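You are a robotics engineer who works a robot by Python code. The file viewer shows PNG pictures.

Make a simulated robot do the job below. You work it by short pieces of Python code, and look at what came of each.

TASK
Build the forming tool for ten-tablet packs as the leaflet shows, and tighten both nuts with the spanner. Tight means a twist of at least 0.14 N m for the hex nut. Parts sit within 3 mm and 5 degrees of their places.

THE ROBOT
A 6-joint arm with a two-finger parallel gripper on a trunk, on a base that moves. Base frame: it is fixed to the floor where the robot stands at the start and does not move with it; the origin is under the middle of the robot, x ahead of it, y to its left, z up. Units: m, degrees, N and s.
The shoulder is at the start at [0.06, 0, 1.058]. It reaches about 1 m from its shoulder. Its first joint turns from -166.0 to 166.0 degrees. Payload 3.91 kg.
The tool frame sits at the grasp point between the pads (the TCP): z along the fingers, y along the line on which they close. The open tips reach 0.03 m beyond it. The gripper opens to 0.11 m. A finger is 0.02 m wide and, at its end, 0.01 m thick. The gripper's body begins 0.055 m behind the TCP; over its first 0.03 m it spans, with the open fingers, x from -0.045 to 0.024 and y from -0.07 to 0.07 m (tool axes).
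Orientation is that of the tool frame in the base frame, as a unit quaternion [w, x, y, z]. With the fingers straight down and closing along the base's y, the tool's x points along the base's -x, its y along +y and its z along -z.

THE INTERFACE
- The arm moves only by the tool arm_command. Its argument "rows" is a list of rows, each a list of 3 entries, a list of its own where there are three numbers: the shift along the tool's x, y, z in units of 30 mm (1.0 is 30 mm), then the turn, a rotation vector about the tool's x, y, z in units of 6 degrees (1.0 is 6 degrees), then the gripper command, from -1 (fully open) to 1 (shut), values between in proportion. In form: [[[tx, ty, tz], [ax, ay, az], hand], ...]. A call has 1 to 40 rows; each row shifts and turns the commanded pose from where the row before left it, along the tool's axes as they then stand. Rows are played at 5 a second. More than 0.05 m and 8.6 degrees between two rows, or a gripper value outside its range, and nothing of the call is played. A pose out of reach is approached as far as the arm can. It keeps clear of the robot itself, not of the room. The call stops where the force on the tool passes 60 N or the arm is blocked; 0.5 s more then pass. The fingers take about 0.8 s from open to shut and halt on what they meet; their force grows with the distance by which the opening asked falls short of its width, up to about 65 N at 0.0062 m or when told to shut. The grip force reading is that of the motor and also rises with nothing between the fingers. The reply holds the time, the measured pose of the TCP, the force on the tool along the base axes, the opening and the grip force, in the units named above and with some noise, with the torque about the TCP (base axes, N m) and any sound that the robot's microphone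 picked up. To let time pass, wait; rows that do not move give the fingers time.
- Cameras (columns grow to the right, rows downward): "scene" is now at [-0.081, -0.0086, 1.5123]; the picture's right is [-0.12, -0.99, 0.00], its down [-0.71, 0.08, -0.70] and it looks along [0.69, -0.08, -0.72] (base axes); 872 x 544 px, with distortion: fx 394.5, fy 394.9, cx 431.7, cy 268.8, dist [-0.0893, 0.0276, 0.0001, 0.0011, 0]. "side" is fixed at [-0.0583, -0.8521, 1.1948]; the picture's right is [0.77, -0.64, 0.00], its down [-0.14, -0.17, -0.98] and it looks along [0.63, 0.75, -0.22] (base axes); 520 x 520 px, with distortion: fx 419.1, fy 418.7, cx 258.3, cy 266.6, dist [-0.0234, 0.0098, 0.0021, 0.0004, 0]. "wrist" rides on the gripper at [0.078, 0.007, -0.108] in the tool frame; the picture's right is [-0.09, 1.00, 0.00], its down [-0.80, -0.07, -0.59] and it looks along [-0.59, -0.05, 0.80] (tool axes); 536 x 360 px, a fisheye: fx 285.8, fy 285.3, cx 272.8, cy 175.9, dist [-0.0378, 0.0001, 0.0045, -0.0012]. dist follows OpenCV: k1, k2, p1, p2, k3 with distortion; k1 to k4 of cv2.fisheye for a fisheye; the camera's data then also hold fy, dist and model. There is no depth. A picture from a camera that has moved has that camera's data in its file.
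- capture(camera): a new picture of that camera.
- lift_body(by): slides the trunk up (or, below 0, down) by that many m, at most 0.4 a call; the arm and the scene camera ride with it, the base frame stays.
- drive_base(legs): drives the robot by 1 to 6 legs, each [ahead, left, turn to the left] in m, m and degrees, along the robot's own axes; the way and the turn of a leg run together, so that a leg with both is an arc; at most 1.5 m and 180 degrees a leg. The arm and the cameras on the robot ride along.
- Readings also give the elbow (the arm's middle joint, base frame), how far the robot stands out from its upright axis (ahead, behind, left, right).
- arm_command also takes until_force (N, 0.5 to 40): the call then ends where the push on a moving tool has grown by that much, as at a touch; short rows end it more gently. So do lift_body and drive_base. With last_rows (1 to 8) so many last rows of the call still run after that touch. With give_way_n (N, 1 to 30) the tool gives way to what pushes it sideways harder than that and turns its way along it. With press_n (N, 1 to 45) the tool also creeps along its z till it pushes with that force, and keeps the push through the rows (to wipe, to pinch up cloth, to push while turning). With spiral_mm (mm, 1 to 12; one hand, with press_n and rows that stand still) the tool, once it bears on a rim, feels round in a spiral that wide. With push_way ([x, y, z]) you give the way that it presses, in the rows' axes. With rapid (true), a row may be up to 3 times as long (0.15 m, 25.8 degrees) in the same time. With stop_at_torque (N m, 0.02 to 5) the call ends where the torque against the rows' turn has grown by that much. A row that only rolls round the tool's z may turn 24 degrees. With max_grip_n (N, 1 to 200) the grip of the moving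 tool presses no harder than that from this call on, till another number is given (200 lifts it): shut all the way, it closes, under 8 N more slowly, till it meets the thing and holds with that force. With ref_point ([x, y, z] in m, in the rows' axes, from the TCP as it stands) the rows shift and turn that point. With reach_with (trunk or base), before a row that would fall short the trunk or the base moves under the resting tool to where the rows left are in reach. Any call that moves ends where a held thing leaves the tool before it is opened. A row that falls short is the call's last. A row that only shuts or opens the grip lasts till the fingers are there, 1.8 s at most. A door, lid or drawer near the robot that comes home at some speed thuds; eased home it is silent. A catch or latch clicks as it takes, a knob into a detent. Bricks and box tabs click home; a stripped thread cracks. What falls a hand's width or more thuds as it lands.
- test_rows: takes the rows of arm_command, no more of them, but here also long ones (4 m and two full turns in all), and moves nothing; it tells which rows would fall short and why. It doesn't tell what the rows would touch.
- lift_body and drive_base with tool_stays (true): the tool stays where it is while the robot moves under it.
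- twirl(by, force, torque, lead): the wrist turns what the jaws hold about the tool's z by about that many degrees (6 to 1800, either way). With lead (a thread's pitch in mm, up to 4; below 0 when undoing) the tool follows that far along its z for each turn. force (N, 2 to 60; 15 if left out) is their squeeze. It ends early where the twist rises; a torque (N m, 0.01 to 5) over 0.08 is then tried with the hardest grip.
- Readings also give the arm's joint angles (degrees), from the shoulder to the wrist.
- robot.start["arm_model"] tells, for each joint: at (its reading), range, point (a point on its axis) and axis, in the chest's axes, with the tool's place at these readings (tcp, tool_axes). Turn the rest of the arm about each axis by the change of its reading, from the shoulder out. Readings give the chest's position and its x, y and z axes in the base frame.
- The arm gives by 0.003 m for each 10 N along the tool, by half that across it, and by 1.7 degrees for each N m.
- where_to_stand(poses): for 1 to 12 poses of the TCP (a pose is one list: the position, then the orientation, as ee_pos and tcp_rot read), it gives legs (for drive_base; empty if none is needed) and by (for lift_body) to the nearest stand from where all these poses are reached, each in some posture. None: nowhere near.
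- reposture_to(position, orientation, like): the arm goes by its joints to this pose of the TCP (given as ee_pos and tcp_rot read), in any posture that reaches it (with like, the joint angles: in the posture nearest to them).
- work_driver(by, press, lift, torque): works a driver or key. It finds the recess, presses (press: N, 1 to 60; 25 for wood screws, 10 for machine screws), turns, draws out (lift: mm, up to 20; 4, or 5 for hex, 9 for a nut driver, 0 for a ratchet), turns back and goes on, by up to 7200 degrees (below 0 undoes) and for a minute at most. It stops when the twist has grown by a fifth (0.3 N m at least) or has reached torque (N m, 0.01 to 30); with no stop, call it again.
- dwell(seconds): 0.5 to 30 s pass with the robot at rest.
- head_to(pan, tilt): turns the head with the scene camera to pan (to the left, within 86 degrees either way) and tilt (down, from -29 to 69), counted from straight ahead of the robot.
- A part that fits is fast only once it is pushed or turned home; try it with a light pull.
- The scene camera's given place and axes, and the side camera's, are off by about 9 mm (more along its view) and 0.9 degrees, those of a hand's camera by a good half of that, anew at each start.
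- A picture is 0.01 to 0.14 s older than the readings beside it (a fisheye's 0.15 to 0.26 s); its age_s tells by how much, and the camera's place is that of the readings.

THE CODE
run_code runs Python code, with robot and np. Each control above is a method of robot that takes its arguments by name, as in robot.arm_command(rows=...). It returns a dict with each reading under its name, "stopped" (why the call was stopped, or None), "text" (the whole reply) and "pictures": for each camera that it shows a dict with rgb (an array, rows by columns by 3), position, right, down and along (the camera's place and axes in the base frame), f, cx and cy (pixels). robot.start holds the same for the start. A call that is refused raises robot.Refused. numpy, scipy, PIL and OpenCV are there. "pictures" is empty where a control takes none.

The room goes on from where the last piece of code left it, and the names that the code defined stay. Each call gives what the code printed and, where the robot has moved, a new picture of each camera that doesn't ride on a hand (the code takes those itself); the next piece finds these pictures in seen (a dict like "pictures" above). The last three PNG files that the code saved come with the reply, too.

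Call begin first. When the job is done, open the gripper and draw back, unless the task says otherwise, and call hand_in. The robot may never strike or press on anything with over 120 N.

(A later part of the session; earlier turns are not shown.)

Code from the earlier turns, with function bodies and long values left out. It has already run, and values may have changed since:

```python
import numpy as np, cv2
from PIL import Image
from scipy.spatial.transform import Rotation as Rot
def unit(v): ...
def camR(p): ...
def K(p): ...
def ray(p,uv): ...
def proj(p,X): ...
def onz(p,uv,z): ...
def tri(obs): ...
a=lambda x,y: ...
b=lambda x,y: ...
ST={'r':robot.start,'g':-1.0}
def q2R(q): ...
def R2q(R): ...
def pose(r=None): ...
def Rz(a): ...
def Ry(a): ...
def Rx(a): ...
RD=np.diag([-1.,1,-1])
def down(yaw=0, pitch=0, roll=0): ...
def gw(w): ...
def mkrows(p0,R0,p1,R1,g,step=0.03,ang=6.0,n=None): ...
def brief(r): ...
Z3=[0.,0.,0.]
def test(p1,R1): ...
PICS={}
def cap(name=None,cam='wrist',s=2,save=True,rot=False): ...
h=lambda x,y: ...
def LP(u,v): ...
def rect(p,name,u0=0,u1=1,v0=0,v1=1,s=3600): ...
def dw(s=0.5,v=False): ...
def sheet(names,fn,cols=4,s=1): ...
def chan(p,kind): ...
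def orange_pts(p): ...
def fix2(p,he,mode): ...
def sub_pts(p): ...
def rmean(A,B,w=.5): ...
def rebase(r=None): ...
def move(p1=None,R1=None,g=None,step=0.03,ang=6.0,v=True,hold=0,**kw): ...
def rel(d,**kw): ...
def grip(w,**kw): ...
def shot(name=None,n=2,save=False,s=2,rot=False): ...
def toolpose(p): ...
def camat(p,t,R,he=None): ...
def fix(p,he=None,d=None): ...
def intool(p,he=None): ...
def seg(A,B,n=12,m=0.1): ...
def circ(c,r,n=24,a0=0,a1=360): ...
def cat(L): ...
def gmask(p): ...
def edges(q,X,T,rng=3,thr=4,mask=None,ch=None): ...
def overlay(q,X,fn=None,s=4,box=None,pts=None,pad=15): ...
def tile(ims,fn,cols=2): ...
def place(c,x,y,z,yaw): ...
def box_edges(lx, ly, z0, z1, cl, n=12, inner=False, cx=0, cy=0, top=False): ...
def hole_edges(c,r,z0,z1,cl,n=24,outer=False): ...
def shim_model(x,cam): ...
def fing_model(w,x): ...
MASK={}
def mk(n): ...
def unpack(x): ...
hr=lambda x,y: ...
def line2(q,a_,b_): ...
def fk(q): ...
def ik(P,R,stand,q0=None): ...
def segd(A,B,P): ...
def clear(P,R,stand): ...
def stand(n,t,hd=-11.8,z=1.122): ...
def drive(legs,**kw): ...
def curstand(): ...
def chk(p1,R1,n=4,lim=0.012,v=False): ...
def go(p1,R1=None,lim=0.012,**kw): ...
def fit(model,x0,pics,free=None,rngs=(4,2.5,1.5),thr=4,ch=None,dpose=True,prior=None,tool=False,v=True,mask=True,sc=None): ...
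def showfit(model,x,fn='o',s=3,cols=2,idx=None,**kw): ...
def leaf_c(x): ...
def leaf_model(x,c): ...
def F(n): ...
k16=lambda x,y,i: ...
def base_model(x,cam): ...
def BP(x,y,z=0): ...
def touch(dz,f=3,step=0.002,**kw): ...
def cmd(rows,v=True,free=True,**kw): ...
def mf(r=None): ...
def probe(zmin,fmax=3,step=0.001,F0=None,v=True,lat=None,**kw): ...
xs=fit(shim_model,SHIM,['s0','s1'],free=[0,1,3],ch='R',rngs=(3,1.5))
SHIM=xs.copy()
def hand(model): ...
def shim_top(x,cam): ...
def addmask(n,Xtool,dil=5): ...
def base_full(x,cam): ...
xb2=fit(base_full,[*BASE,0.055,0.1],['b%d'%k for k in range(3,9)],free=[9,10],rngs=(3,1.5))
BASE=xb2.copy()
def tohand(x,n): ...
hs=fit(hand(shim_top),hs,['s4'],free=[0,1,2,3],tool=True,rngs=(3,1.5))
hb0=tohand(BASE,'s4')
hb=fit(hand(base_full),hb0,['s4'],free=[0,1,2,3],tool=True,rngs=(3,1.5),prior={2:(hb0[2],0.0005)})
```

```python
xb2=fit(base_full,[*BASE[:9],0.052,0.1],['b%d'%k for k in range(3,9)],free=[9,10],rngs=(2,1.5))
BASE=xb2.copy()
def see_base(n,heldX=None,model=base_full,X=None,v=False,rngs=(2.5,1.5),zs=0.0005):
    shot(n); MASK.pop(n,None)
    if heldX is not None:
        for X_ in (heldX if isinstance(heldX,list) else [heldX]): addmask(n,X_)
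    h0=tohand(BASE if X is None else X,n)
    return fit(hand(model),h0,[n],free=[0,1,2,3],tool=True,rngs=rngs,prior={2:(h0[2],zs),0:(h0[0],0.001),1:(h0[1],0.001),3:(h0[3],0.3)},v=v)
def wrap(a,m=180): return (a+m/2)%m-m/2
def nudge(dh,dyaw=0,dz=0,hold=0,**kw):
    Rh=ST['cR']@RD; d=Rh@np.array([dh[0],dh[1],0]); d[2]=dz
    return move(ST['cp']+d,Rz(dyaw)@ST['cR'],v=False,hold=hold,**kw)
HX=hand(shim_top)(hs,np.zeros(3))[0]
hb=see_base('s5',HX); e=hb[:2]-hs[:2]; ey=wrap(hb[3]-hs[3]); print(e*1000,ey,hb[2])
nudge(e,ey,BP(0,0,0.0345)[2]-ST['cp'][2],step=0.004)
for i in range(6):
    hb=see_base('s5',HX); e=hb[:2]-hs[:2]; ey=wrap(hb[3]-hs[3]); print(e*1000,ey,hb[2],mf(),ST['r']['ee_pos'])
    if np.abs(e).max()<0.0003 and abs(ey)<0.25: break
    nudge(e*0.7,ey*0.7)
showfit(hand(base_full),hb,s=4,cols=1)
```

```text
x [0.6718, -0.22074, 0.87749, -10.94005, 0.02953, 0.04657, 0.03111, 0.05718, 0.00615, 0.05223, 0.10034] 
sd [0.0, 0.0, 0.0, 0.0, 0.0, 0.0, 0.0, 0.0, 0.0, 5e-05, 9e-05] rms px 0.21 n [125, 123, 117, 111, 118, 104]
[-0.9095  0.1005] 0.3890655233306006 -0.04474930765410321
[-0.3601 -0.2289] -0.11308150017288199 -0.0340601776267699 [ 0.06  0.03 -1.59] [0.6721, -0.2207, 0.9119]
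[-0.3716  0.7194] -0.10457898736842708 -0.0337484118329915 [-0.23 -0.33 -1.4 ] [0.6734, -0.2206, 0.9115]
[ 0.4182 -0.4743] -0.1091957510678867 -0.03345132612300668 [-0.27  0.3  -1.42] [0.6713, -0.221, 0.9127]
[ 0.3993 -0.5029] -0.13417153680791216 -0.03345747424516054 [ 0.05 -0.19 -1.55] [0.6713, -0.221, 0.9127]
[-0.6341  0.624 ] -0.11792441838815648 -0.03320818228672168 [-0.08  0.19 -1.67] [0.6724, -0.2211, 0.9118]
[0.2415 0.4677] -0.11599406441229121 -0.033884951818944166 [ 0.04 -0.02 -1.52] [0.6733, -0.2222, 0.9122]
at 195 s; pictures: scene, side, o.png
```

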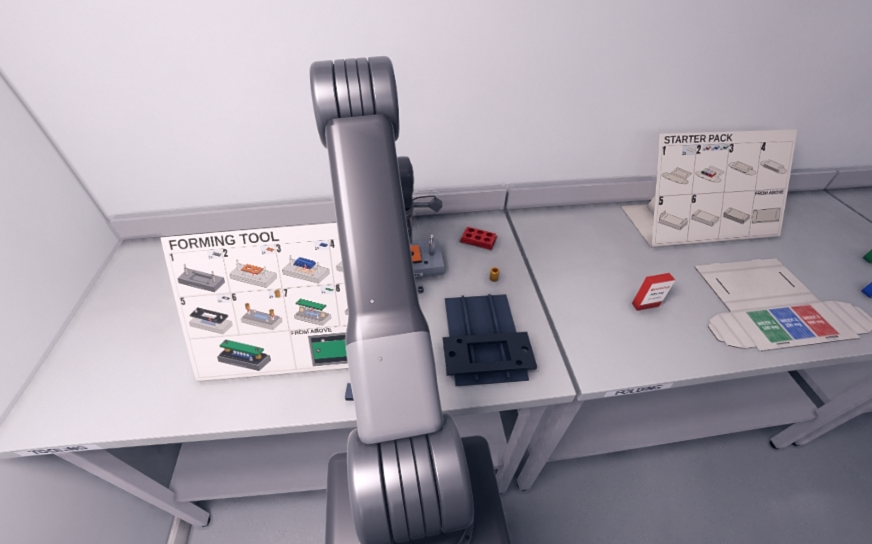

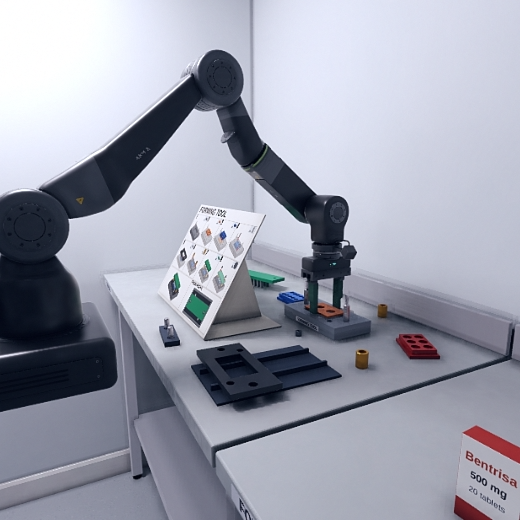

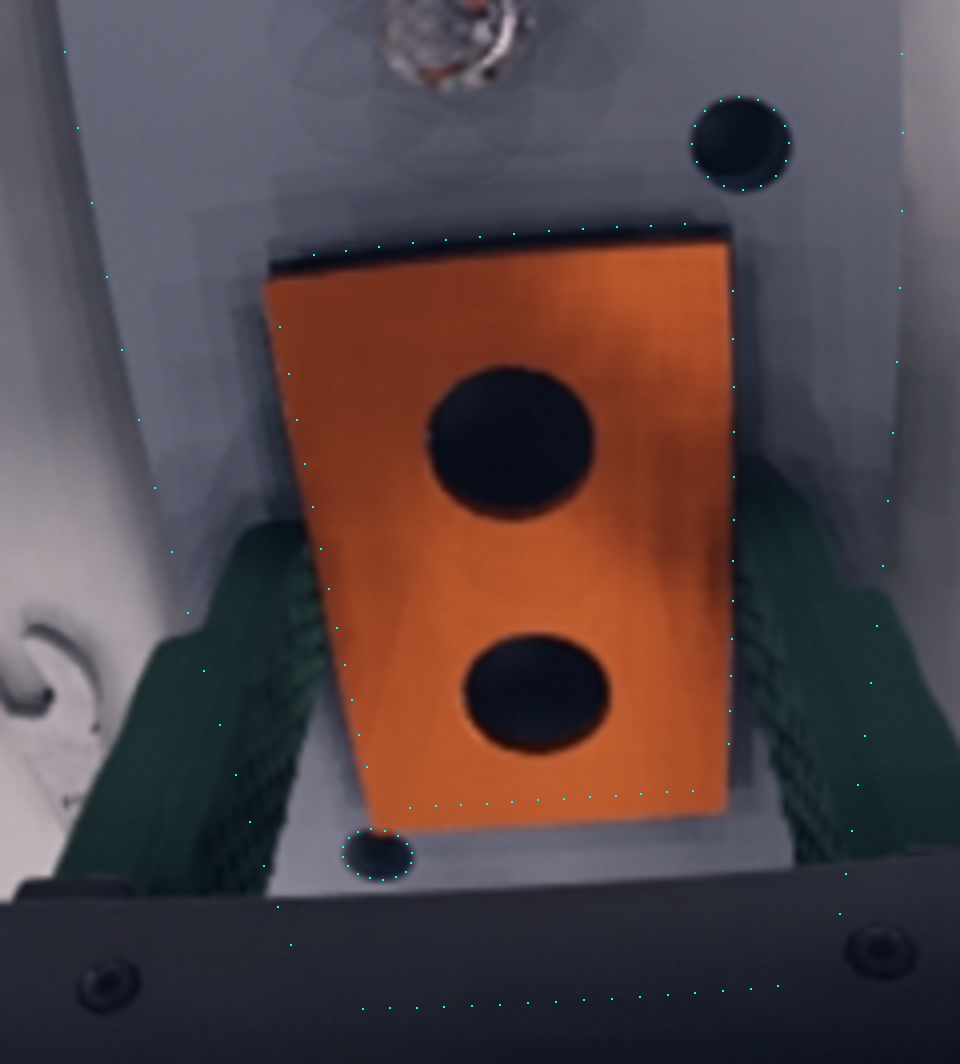

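```python
nudge((0,0),0,-0.0012)
for i in range(10):
    hb=see_base('s5',HX); e=hb[:2]-hs[:2]; ey=wrap(hb[3]-hs[3]); print(e*1000,ey,hb[2],mf(),ST['r']['ee_pos'])
    if np.abs(e).max()<0.00035 and abs(ey)<0.25: break
    nudge(e*0.35,ey*0.5)
else: raise Exception('not aligned')
cmd([[Z3,Z3,1.0]]*2,v=False)
hb=see_base('s5',HX); e=hb[:2]-hs[:2]; print('after still rows',e*1000,mf())
if np.abs(e).max()<0.0005:
    r=cmd([[Z3,Z3,gw(0.064)]]*4); print(r['text'])
    move(ST['cp']+[0,0,0.05]); shot('s6',save=True)
```

```text
[-0.192   0.3626] -0.1401165931603714 -0.03316244700921527 [-0.37 -0.04 -1.45] [0.6726, -0.2202, 0.9112]
[-0.5865 -0.7158] 0.34510065189022043 -0.032718320765603964 [ 0.12  0.08 -1.73] [0.6725, -0.2203, 0.9109]
[-0.5524 -0.721 ] 0.3566331440318322 -0.03275235044658369 [ 0.15  0.36 -1.45] [0.6725, -0.2203, 0.9109]
[-0.5567  0.2513] -0.143912008518015 -0.032487021766604694 [-0.05 -0.21 -1.39] [0.6726, -0.2211, 0.9108]
[0.3543 0.0164] -0.13947673744416988 -0.032197748203315 [ 0.08 -0.26 -1.39] [0.6722, -0.2215, 0.9097]
[0.3258 0.0643] -0.13206549649606814 -0.032223231369522605 [ 0.22  0.28 -0.8 ] [0.6723, -0.2215, 0.9097]
after still rows [0.3422 0.079 ] [ 0.02 -0.24 -1.2 ]
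t 202.4 p [ 0.6723 -0.2213  0.91  ] z [-0.003  0.    -1.   ] yaw 79.1 F [-0.4, -0.2, -0.2] M [0.0, -0.02, -0.03] op 0.0643 gf 0.1 stop None {}
time_s: 202.4
ee_pos: [0.6723, -0.2213, 0.91]
tcp_rot: [-0.001, -0.637, 0.771, 0.001]
force: [-0.4, -0.2, -0.2]
mean force: [0.0, 0.35, -0.68]
moment: [0.0, -0.02, -0.03]
opening: 0.0643
gripper_force: 0.1
joint angles: [-3.4, 60.0, 0.0, 68.4, -0.1, 51.6, -87.5]
elbow: [0.4318, -0.1225, 1.3794]
joints allow a turn about the tool's z of: [260.0, -80.0]
trunk travel left (down, up): [-0.537, 0.003]
robot x, y, heading: [0.026, -0.0584, -12.2]
stands out: [0.72, 0.28, 0.28, 0.28]
chest position: [0.0296, -0.0553, 1.1219]
chest axes: [[0.9787, -0.2055, -0.0018], [0.2055, 0.9787, 0.0], [0.0018, -0.0003, 1.0]]
head pan, tilt: [-6.7, 45.7]
t 203.3 p [ 0.6713 -0.2208  0.9605] z [-0.003  0.    -1.   ] yaw 79.1 F [0.7, 0.0, 0.2] M [0.03, 0.02, 0.01] op 0.0643 gf 0.1 stop None {}
at 204 s; pictures: scene, side, s6.png
```

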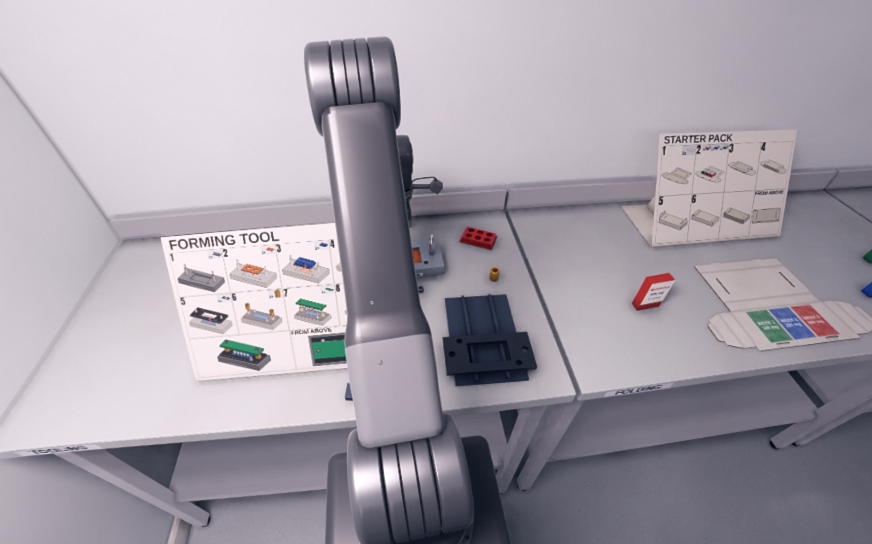

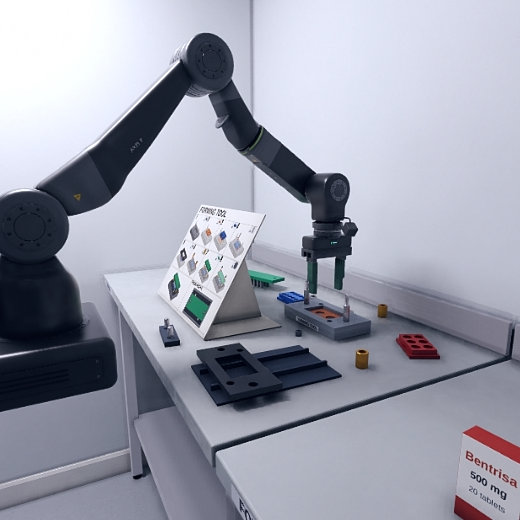

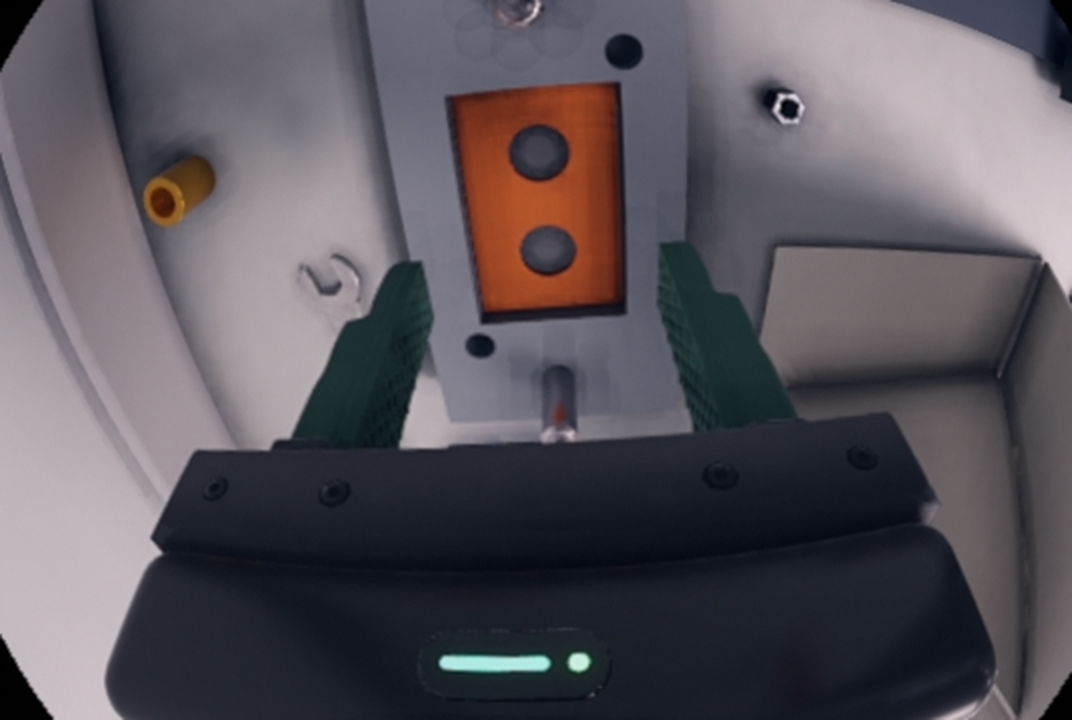

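```python
def shim_holes(x,cam): return place(cat([circ((0,x[6],0),x[7],24),circ((0,-x[6],0),x[7],24)]),*x[:4])
hb=see_base('s6',v=True)
h0=hb.copy(); x0=np.r_[hb[:2],hb[2]-0.009,hb[3],SHIM[4:],hb[-2:]]
x1=fit(hand(shim_holes),x0,['s6'],free=[0,1,2,3],tool=True,rngs=(3,1.5)); print('shim rel',(x1[:3]-hb[:3])*1000,x1[3]-hb[3])
go(BP(0,0,0.13),g=gw(0.11))
go([0.745,-0.045,1.0],down(78)); shot('u1')
go([0.745,-0.045,0.95],down(78)); shot('u2')
go([0.75,-0.045,0.96],down(33)); shot('u3')
go([0.76,-0.045,0.96],down(-12)); shot('u4')
go([0.75,-0.045,0.97],down(-57)); shot('u5')
go([0.755,-0.045,1.0],down(20))
MASK.pop('u1',None)
tile([overlay(F(n),[[0.745+a_,-0.042+b_,0.86] for a_ in(-.04,.04) for b_ in(-.06,.06)],s=4,pad=5) for n in('u2','u3','u4','u5')],'o')
```

```text
x [7e-05, 0.00016, -0.0829, -90.08002, 0.02953, 0.04657, 0.03111, 0.05718, 0.00615, 0.05223, 0.10034, -0.11596, -0.11054] 
sd [9e-05, 6e-05, 0.00017, 0.07157, 0.0, 0.0, 0.0, 0.0, 0.0, 0.0, 0.0, 0.0, 0.0] rms px 0.16 n [106]
x [-0.00072, 0.0003, -0.08908, -89.93011, 0.02864, 0.04561, 0.02002, 0.01075, 0.00011, -0.11596, -0.11054] 
sd [0.00028, 9e-05, 0.00069, 0.25669, 0.0, 0.0, 0.0, 0.0, 0.0, 0.0, 0.0] rms px 0.19 n [48]
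shim rel [-0.7921  0.1452 -6.1792] 0.1499152933168233
t 205.4 p [ 0.6716 -0.2189  1.0076] z [-0.003  0.    -1.   ] yaw 79.1 F [0.2, 0.3, -0.2] M [0.0, 0.0, 0.01] op 0.1095 gf 0.1 stop None {}
t 207.7 p [ 0.744  -0.0454  0.9995] z [-0.003  0.007 -1.   ] yaw 78.1 F [-1.2, -0.5, 0.0] M [0.0, 0.01, 0.0] op 0.1095 gf 0.1 stop None {}
t 209.1 p [ 0.7446 -0.0452  0.9504] z [ 0.002  0.004 -1.   ] yaw 78.1 F [0.1, 0.9, -0.2] M [-0.03, -0.01, -0.01] op 0.1095 gf 0.1 stop None {}
t 211.6 p [ 0.7505 -0.045   0.9602] z [-0.005 -0.004 -1.   ] yaw 33.1 F [-0.4, 0.5, -0.7] M [0.02, 0.0, -0.03] op 0.1095 gf 0.1 stop None {}
t 214.2 p [ 0.7621 -0.0447  0.9595] z [ 0.002  0.002 -1.   ] yaw -12.3 F [1.0, 0.8, -1.1] M [-0.01, -0.01, -0.01] op 0.1095 gf 0.0 stop None {}
t 216.6 p [ 0.75   -0.0461  0.971 ] z [-0.004  0.    -1.   ] yaw -57.4 F [0.4, -0.7, -0.5] M [-0.01, -0.02, -0.02] op 0.1095 gf 0.1 stop None {}
t 220.3 p [ 0.7556 -0.0448  1.0009] z [ 0.  0. -1.] yaw 19.9 F [-0.6, -0.1, -0.3] M [0.01, -0.02, -0.02] op 0.1095 gf 0.0 stop None {}
at 220 s; pictures: scene, side, o.png
```

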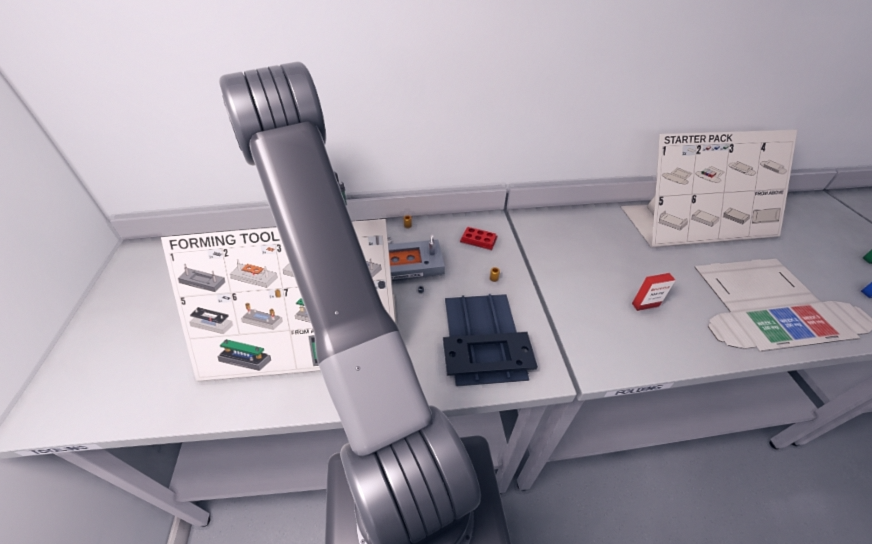

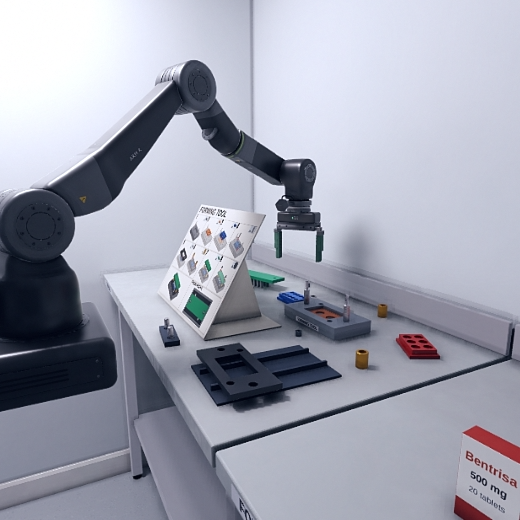

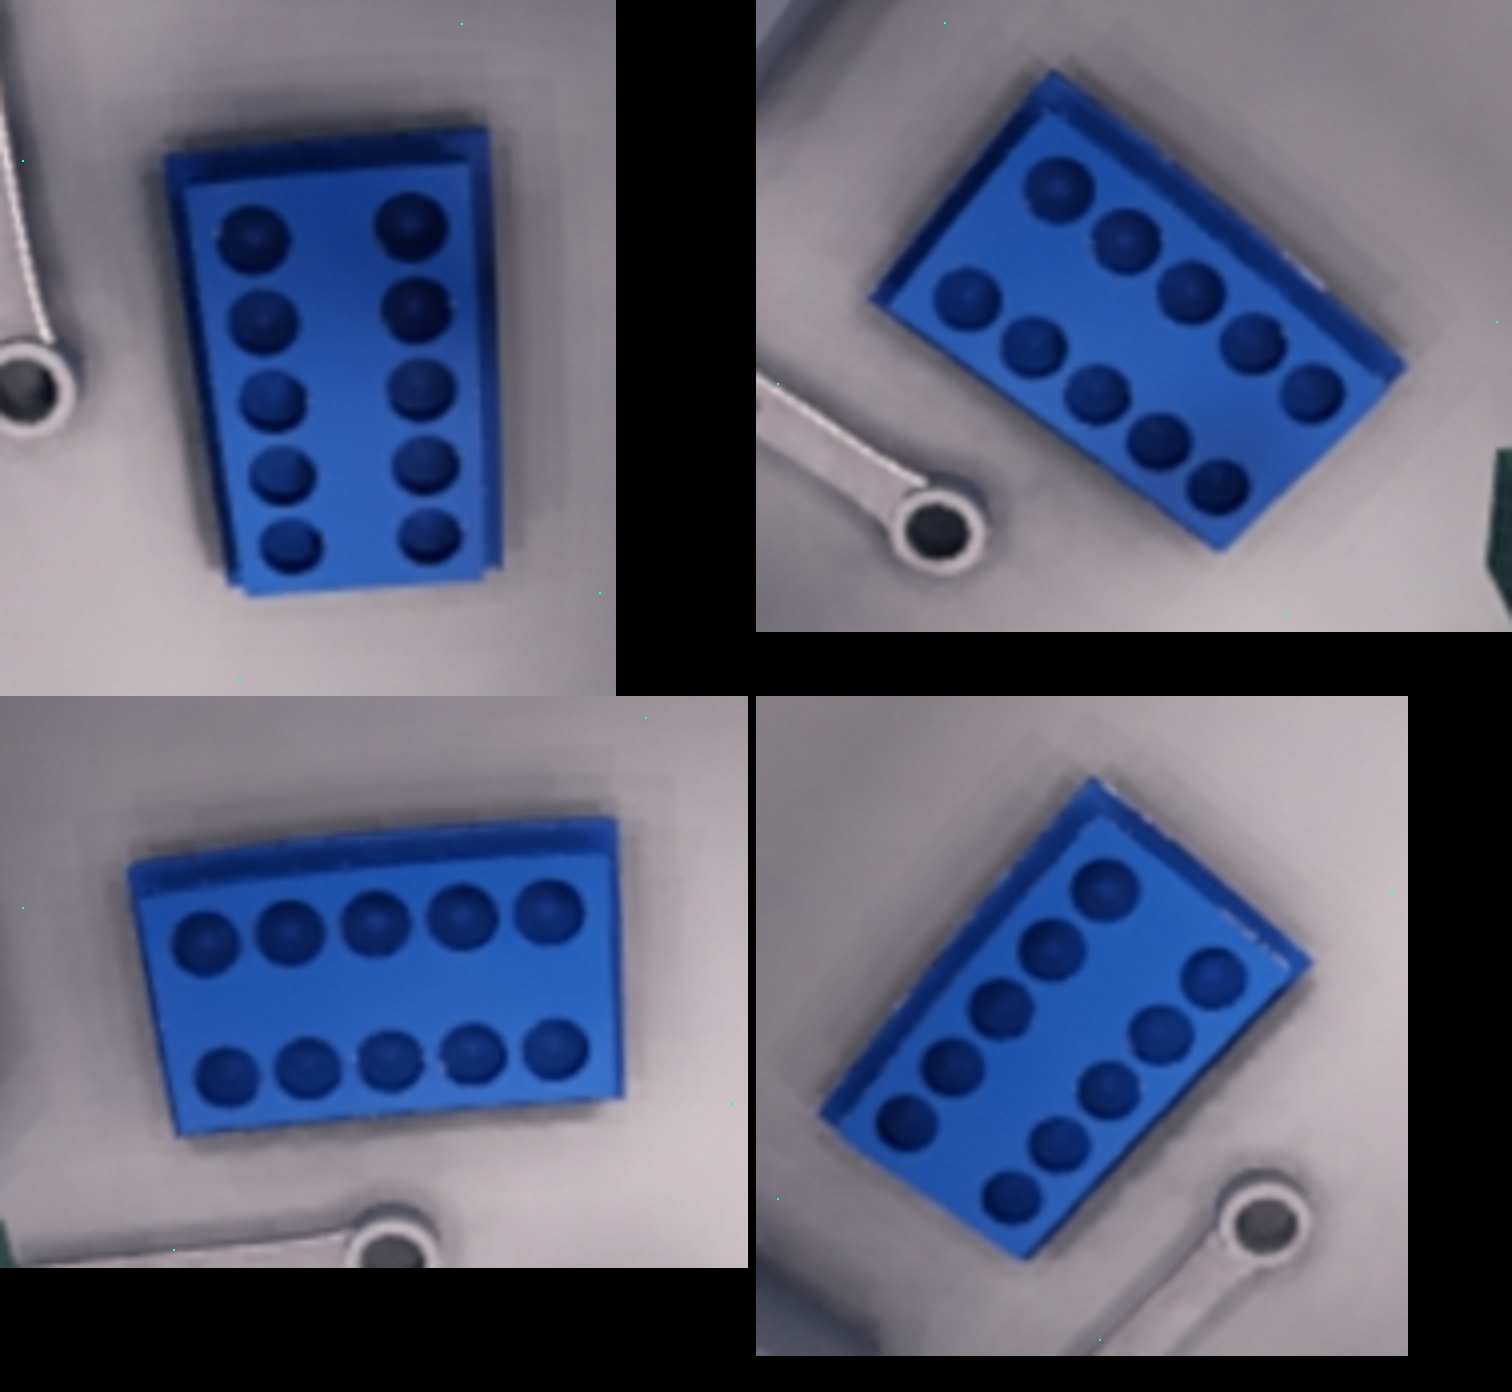

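```python
def boxof(q,X,pad=5):
    uv=proj(q,X); return (max(0,int(uv[:,0].min())-pad),max(0,int(uv[:,1].min())-pad))
XX=[[0.745+a_,-0.042+b_,0.86] for a_ in(-.04,.04) for b_ in(-.06,.06)]
def pk(n,x,y,ox=0,oy=0,s=4):
    b0=boxof(F(n),XX); return (F(n),((x-ox)/s+b0[0]-.5,(y-oy)/s+b0[1]-.5))
A=tri([pk('u2',411,228),pk('u3',1059,190,756),pk('u4',206,944,0,696),pk('u5',906,1123,756,696)])
B=tri([pk('u2',292,546),pk('u3',1218,488,756),pk('u4',555,1049,0,696),pk('u5',1213,978,756,696)])
C_=tri([pk('u2',430,536),pk('u3',1311,394,756),pk('u4',548,912,0,696),pk('u5',1105,890,756,696)])
print(A,B,C_)
c=(A[0]+B[0])/2; d=C_[0]-A[0]; yw=np.degrees(np.arctan2(d[1],d[0]))-90
print(c,yw,np.linalg.norm(d),np.linalg.norm(B[0]-C_[0]))
def blue_top(x,cam):
    cl=Rz(-x[3])@(cam-x[:3])
    return place(cat([box_edges(x[4],x[5],0,0,cl)]+[circ((i*x[6],j*x[7],0),x[8],12) for i in(-1,1) for j in range(-2,3)]),*x[:4])
un=['u1','u2','u3','u4','u5']
BLUE=fit(blue_top,[*c,yw,0.0245,0.0415,np.linalg.norm(B[0]-C_[0])/2,np.linalg.norm(d)/4,0.0062],un,rngs=(2.5,1.5))
def blue_fl(x,cam):
    cl=Rz(-x[3])@(cam-x[:3]); L=[]
    X,T=box_edges(x[4],x[5],x[7],x[6],cl); 
    return place((X,T),*x[:4])
xf=fit(blue_fl,[*BLUE[:4],0.0285,0.0455,-0.010,-0.016],un,free=[4,5,6,7],rngs=(2,1.2),ch='blue')
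tile([overlay(q,np.vstack([blue_top(BLUE,q['position'])[0],blue_fl(xf,q['position'])[0]]),s=4) for q in fit.cams[1:]],'o')
```

```text
(array([ 0.7232, -0.0698,  0.8671]), [array([0.3, 0.2]), array([-0.2, -0.2]), array([-0.2, -0. ]), array([0.4, 0. ])]) (array([ 0.7621, -0.0147,  0.8671]), [array([0.2, 0.3]), array([-0.3, -0.6]), array([0.1, 0.2]), array([0.2, 0. ])]) (array([ 0.7358, -0.0093,  0.867 ]), [array([0.2, 0.2]), array([-0.2, -0.4]), array([0.2, 0.2]), array([0.2, 0.1])])
[ 0.7427 -0.0422  0.8671] -11.698865556695367 0.061785062543725816 0.026864875802008383
x [0.74284, -0.04225, 0.86711, -11.68039, 0.0241, 0.04198, 0.01348, 0.01548, 0.00634] 
sd [0.00025, 0.00021, 0.0007, 0.05943, 9e-05, 0.00014, 5e-05, 5e-05, 3e-05] rms px 0.20 n [168, 168, 168, 168, 168]
x [0.74284, -0.04225, 0.86711, -11.68039, 0.02815, 0.04553, -0.00757, -0.01698] 
sd [0.0, 0.0, 0.0, 0.0, 0.00014, 0.00018, 0.00084, 0.00133] rms px 0.42 n [40, 41, 48, 48, 48]
at 220 s; pictures: o.png
```

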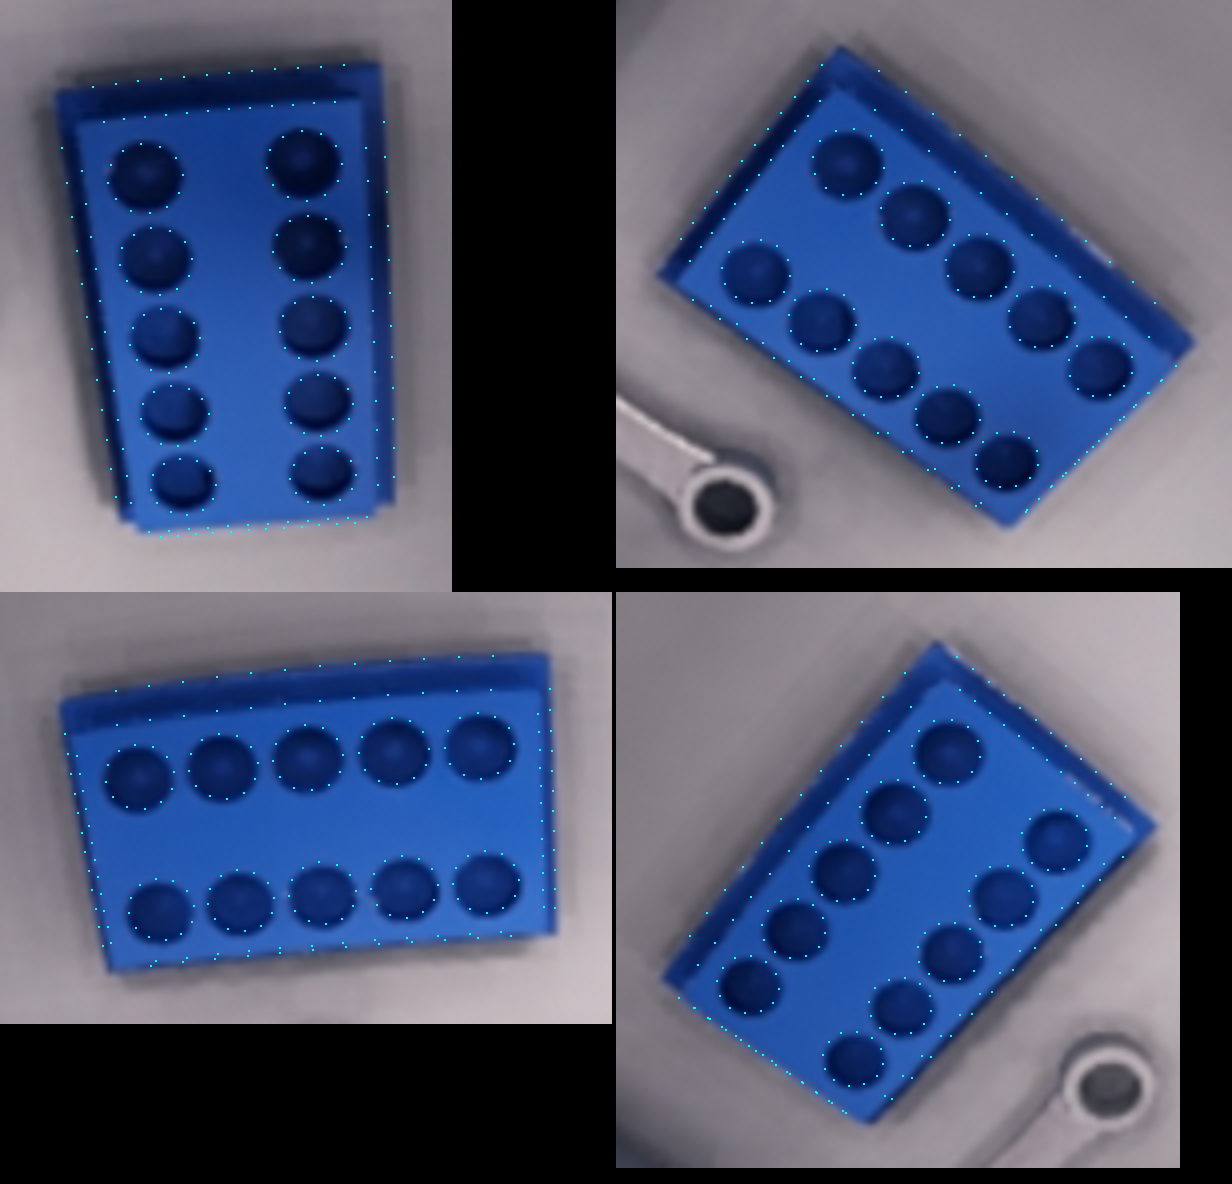

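```python
go([BLUE[0],BLUE[1],0.95],down(BLUE[3]+90),g=gw(0.062))
chk([BLUE[0],BLUE[1],0.8916],ST['cR'],v=True)
go([BLUE[0],BLUE[1],0.906],step=0.015)
hbl=see_base('u6',model=blue_top,X=BLUE,v=True)
nudge(hbl[:2]*0.7,wrap(hbl[3]-90)*0.7,0.8916-ST['cp'][2],step=0.005,hold=3); brief(ST['r']);print(mf())
p=robot.capture(camera='side')['pictures']['side']
Image.fromarray(p['rgb']).crop((180,150,380,330)).resize((1000,900),Image.LANCZOS).save('side.png')
cmd([[Z3,Z3,1.0]]*6,max_grip_n=30); print(mf())
move(ST['cp']+[0,0,0.01],step=0.005); move(ST['cp']+[0,0,0.10])
shot('u7',save=True); print(mf())
hs=fit(hand(blue_top),[0,0,-0.0245,90,*BLUE[4:],0,0],['u7'],free=[0,1,2,3],tool=True,rngs=(3,1.5))
```

```text
t 222.9 p [ 0.7434 -0.0434  0.9507] z [-0.    -0.003 -1.   ] yaw 78.2 F [-0.3, -0.2, 0.3] M [0.0, 0.03, -0.02] op 0.0741 gf 0.1 stop None {}
clear 0.023 [-20.  67.   0.  56.  -0.  57. -70.]
t 224.2 p [ 0.7436 -0.043   0.9066] z [-0.003 -0.005 -1.   ] yaw 78.3 F [-0.4, -0.3, -0.2] M [0.01, -0.02, 0.0] op 0.0623 gf 0.1 stop None {}
x [0.00064, 0.00085, -0.03938, -89.90844, 0.0241, 0.04198, 0.01348, 0.01548, 0.00634, -0.07092, -0.184] 
sd [9e-05, 4e-05, 0.00016, 0.07985, 0.0, 0.0, 0.0, 0.0, 0.0, 0.0, 0.0] rms px 0.13 n [168]
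t 226.0 p [ 0.7433 -0.0422  0.8923] z [-0.003 -0.005 -1.   ] yaw 78.2 F [-0.6, -0.6, -0.2] M [0.0, -0.01, 0.02] op 0.0623 gf 0.1 stop None {}
[-0.18  0.11 -0.08]
t 228.4 p [ 0.7434 -0.0425  0.8926] z [-0.003  0.003 -1.   ] yaw 78.2 F [0.4, 0.6, 0.2] M [-0.09, -0.01, 0.01] op 0.0476 gf 27.5 stop None {}
[ 0.04 -0.11  0.33]
t 229.5 p [ 0.742  -0.0421  0.9007] z [-0.003  0.003 -1.   ] yaw 78.4 F [0.2, 0.5, -2.7] M [0.03, 0.01, -0.01] op 0.0476 gf 27.4 stop None {}
t 230.8 p [ 0.7419 -0.0436  1.0012] z [-0.005  0.003 -1.   ] yaw 78.2 F [0.2, 0.9, -1.7] M [0.04, -0.01, -0.02] op 0.0476 gf 27.5 stop None {}
[-0.13 -0.14 -1.82]
x [0.00043, -8e-05, -0.02538, 90.13754, 0.0241, 0.04198, 0.01348, 0.01548, 0.00634, 0.0, 0.0] 
sd [9e-05, 4e-05, 0.00016, 0.08464, 0.0, 0.0, 0.0, 0.0, 0.0, 0.0, 0.0] rms px 0.17 n [158]
at 231 s; pictures: scene, side, side.png, u7.png
```

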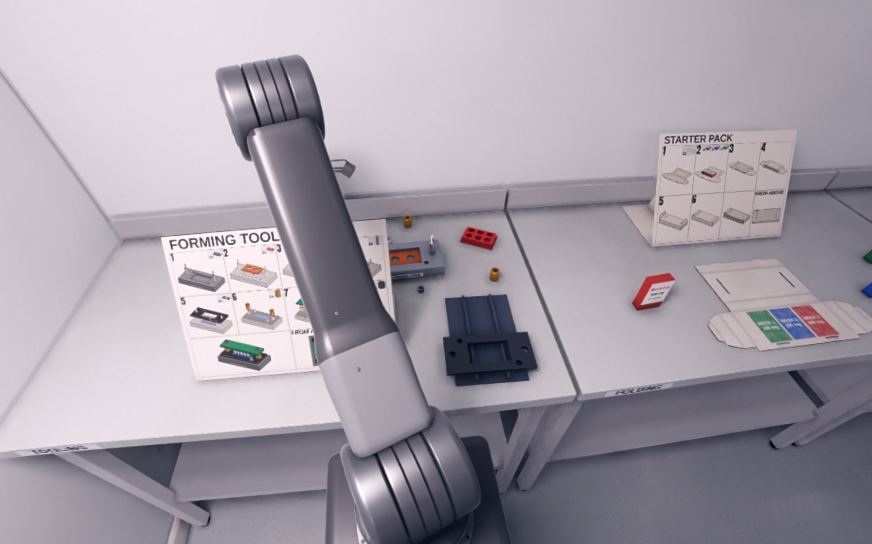

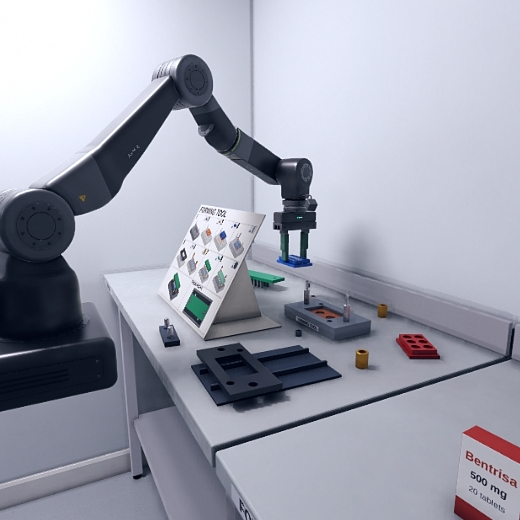

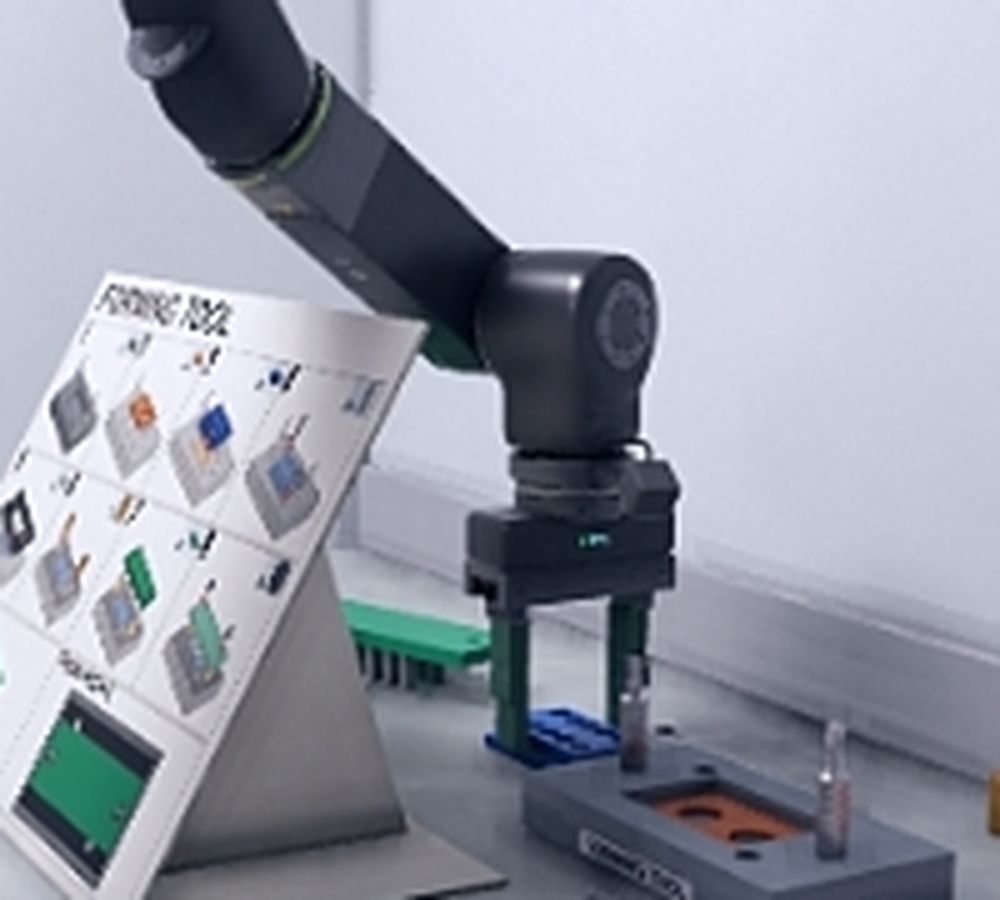

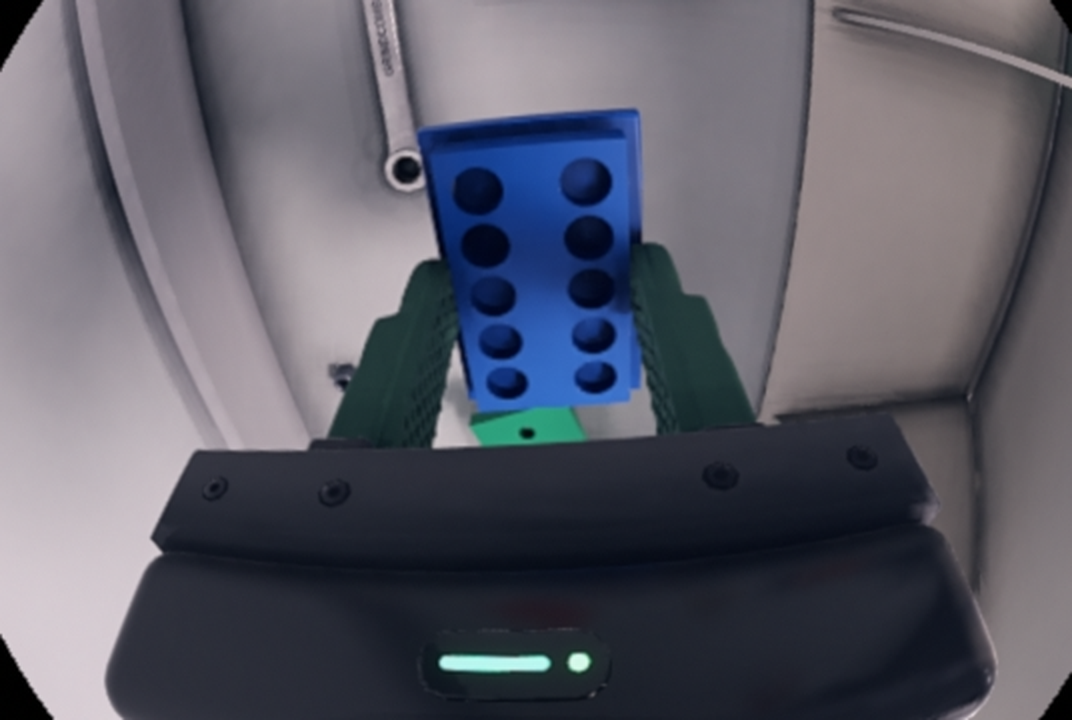

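```python
def hbox(x,lx,ly,z0,z1):
    P=np.array([[i*lx,j*ly,z] for i in np.linspace(-1,1,7) for j in np.linspace(-1,1,7) for z in(z0,z1)]); return (P@Rz(x[3]).T+x[:3])@RD
def align(n,hs,HX,tol=0.0004,ytol=0.3,it=6,off=(0,0),yaw=True,**kw):
    for i in range(it):
        hb=see_base(n,HX,**kw); tg=hb[:2]+(Rz(hb[3])@np.array([off[0],off[1],0]))[:2]; e=tg-hs[:2]; ey=wrap(hb[3]-hs[3]) if yaw else 0
        print('e',(e*1000).round(2),'ey %.2f'%ey,'dz %.4f'%hb[2],mf().round(1),ST['r']['ee_pos'],'n',int(fit.E[0][2].sum()))
        if np.abs(e).max()<tol and abs(ey)<ytol: return hb
        if i<it-1: nudge(e*(0.8 if i==0 else 0.45),ey*(0.8 if i==0 else .45))
    print('not within tol'); return hb
go(ST['cp']+[0,0,0.01]); go(BP(0,0,0.13),down(BASE[3]+90)); move(BP(0,0,0.06),step=0.015); move(BP(0,0,0.0465),step=0.005)
HX=hbox(hs,0.0285,0.0455,-0.017,0)
hb=align('u8',hs,HX)
showfit(hand(base_full),hb,s=3,cols=1)
dw(1);F0=mf();print(F0)
o=probe(0.908,4,step=0.002,F0=F0,lat=4)
```

```text
t 231.9 p [ 0.7426 -0.0417  1.0123] z [-0.003  0.003 -1.   ] yaw 78.4 F [-0.6, -1.0, -1.2] M [0.01, 0.01, -0.01] op 0.0476 gf 27.4 stop None {}
t 234.3 p [ 0.6724 -0.2214  1.0083] z [ 0.005  0.004 -1.   ] yaw 78.8 F [0.1, 0.1, -2.1] M [0.01, 0.01, 0.01] op 0.0476 gf 27.7 stop None {}
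t 235.8 p [ 0.6724 -0.22    0.9377] z [ 0.005  0.004 -1.   ] yaw 78.8 F [-0.6, -0.6, -2.0] M [-0.03, 0.0, 0.01] op 0.0476 gf 27.8 stop None {}
t 236.9 p [ 0.6728 -0.2206  0.9238] z [ 0.005  0.004 -1.   ] yaw 78.8 F [1.0, 0.0, -1.5] M [-0.02, -0.01, -0.04] op 0.0476 gf 27.3 stop None {}
e [-1.65  0.9 ] ey 0.06 dz -0.0458 [ 0.9 -0.2 -1.8] [0.6732, -0.2202, 0.9239] n 41
e [-0.96 -0.26] ey -0.42 dz -0.0455 [ 0.2 -0.2 -2.5] [0.6714, -0.2206, 0.9224] n 44
e [-0.19 -0.51] ey 0.07 dz -0.0453 [ 0.1  0.  -2.2] [0.6708, -0.223, 0.9227] n 44
e [-0.19 -0.52] ey 0.06 dz -0.0454 [ 0.1 -0.2 -1.6] [0.6708, -0.223, 0.9227] n 44
e [0.93 0.35] ey 0.18 dz -0.0455 [ 0.1  0.2 -2.2] [0.6712, -0.2224, 0.9233] n 34
e [0.94 0.4 ] ey 0.18 dz -0.0456 [ 0.3 -0.2 -2.1] [0.6712, -0.2224, 0.9234] n 34
not within tol
[ 0.06 -0.06 -2.16]
cz 0.9216 [0.6723, -0.223, 0.9214] [-0.1  0.   0.4] [0.0, -0.02, 0.01] 0.0476  
cz 0.9196 [0.6718, -0.2217, 0.9191] [-0.1  0.4 -0. ] [0.02, -0.02, 0.01] 0.0476  
cz 0.9176 [0.6728, -0.2221, 0.9169] [0.1 0.2 0.2] [-0.02, 0.01, 0.02] 0.0476  
cz 0.9156 [0.6718, -0.2216, 0.9165] [ 0.2 -0.   0.2] [0.01, 0.03, 0.01] 0.0476  
cz 0.9136 [0.6706, -0.2218, 0.9142] [-0.2  0.1  1.9] [0.0, 0.07, 0.03] 0.0476  
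cz 0.9116 [0.6707, -0.2218, 0.9141] [-0.1 -0.2  6.2] [0.01, 0.16, -0.01] 0.0476
at 249 s; pictures: scene, side, o.png
```

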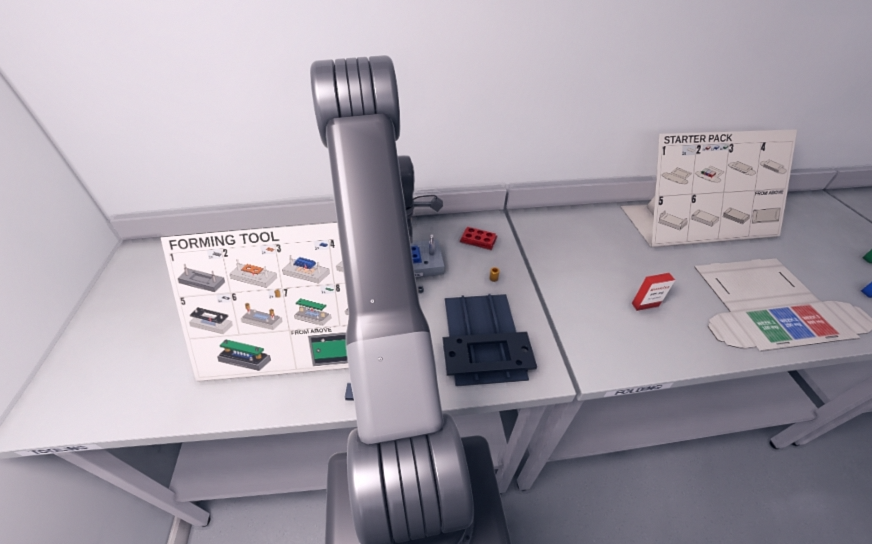

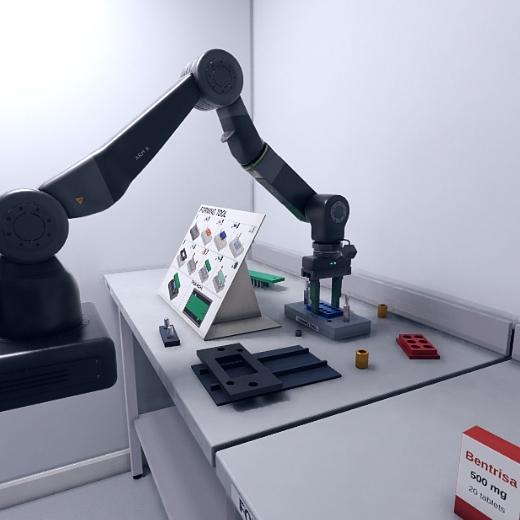

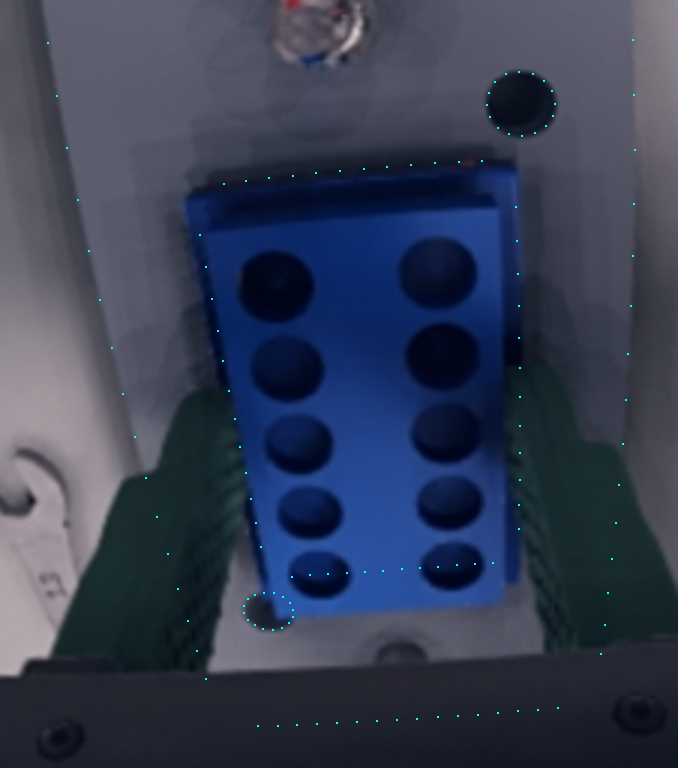

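```python
move(ST['cp']+[0,0,0.0015],hold=2,free=False); print(mf())
cmd([[Z3,Z3,gw(0.06)]]*4)
move(ST['cp']+[0,0,0.04],step=0.01); 
hb=see_base('u9',hbox(np.array([0,0,-0.066,90]),0.0285,0.0455,-0.011,0),v=True); MASK.pop('u9')
x1=fit(hand(blue_top),np.r_[hb[:2],hb[2]+0.011,hb[3],BLUE[4:],hb[-2:]],['u9'],free=[0,1,2,3,9,10],tool=True,rngs=(3,1.5)); print('rel',(x1[:3]-hb[:3])*1000,x1[3]-hb[3],x1[-2:]-hb[-2:])
Image.fromarray(PICS['u9']['rgb']).crop((120,0,420,230)).resize((1200,920),Image.LANCZOS).save('o.png')
# to the dowels
go(BP(0,0,0.13)); go([0.60,-0.30,1.01]); go([0.42,-0.28,1.01],down(30)); go([0.33,-0.10,1.0],down(-12),g=gw(0.11))
shot('d0',save=True)
```

```text
t 249.2 p [ 0.6705 -0.2221  0.9142] z [ 0.     0.003 -1.   ] yaw 78.6 F [1.3, 1.6, 2.0] M [-0.03, 0.11, -0.06] op 0.0476 gf 27.2 stop None {}
[0.92 0.89 2.92]
t 251.4 p [ 0.6703 -0.2219  0.9144] z [ 0.     0.003 -1.   ] yaw 78.7 F [-0.5, -0.2, 0.4] M [-0.02, -0.02, -0.01] op 0.0597 gf 0.0 stop None {}
t 252.7 p [ 0.6717 -0.2211  0.9526] z [ 0.003  0.003 -1.   ] yaw 78.8 F [0.2, -0.6, 0.5] M [-0.05, -0.02, 0.01] op 0.0597 gf 0.0 stop None {}
x [-3e-05, 0.00028, -0.07377, -89.70926, 0.02953, 0.04657, 0.03111, 0.05718, 0.00615, 0.05223, 0.10034, 0.1006, 0.21557] 
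sd [0.00014, 8e-05, 0.00024, 0.08079, 0.0, 0.0, 0.0, 0.0, 0.0, 0.0, 0.0, 0.0, 0.0] rms px 0.24 n [46]
x [-0.00046, 0.0005, -0.06303, -89.85179, 0.0241, 0.04198, 0.01348, 0.01548, 0.00634, 0.34217, 0.11929] 
sd [0.00014, 4e-05, 0.00034, 0.10393, 0.0, 0.0, 0.0, 0.0, 0.0, 0.43996, 0.29493] rms px 0.12 n [168]
rel [-0.4277  0.2273 10.7356] -0.14252735645307268 [ 0.2416 -0.0963]
t 254.1 p [ 0.672  -0.2188  1.0071] z [ 0.003  0.003 -1.   ] yaw 78.8 F [0.2, 0.6, 0.0] M [-0.05, 0.01, -0.04] op 0.0597 gf 0.0 stop None {}
t 255.3 p [ 0.599  -0.3013  1.0096] z [ 0.005  0.004 -1.   ] yaw 78.8 F [-0.1, 0.1, 0.7] M [-0.03, 0.01, 0.02] op 0.0597 gf 0.0 stop None {}
t 257.6 p [ 0.4208 -0.2796  1.0092] z [ 0.002  0.001 -1.   ] yaw 30.2 F [0.1, 0.4, 0.2] M [0.03, 0.0, -0.01] op 0.0597 gf 0.1 stop None {}
t 260.3 p [ 0.3309 -0.1     1.0012] z [ 0.004 -0.002 -1.   ] yaw -12.1 F [0.3, 0.0, 0.1] M [0.02, -0.04, -0.01] op 0.1103 gf 0.0 stop None {}
at 261 s; pictures: scene, side, o.png, d0.png
```

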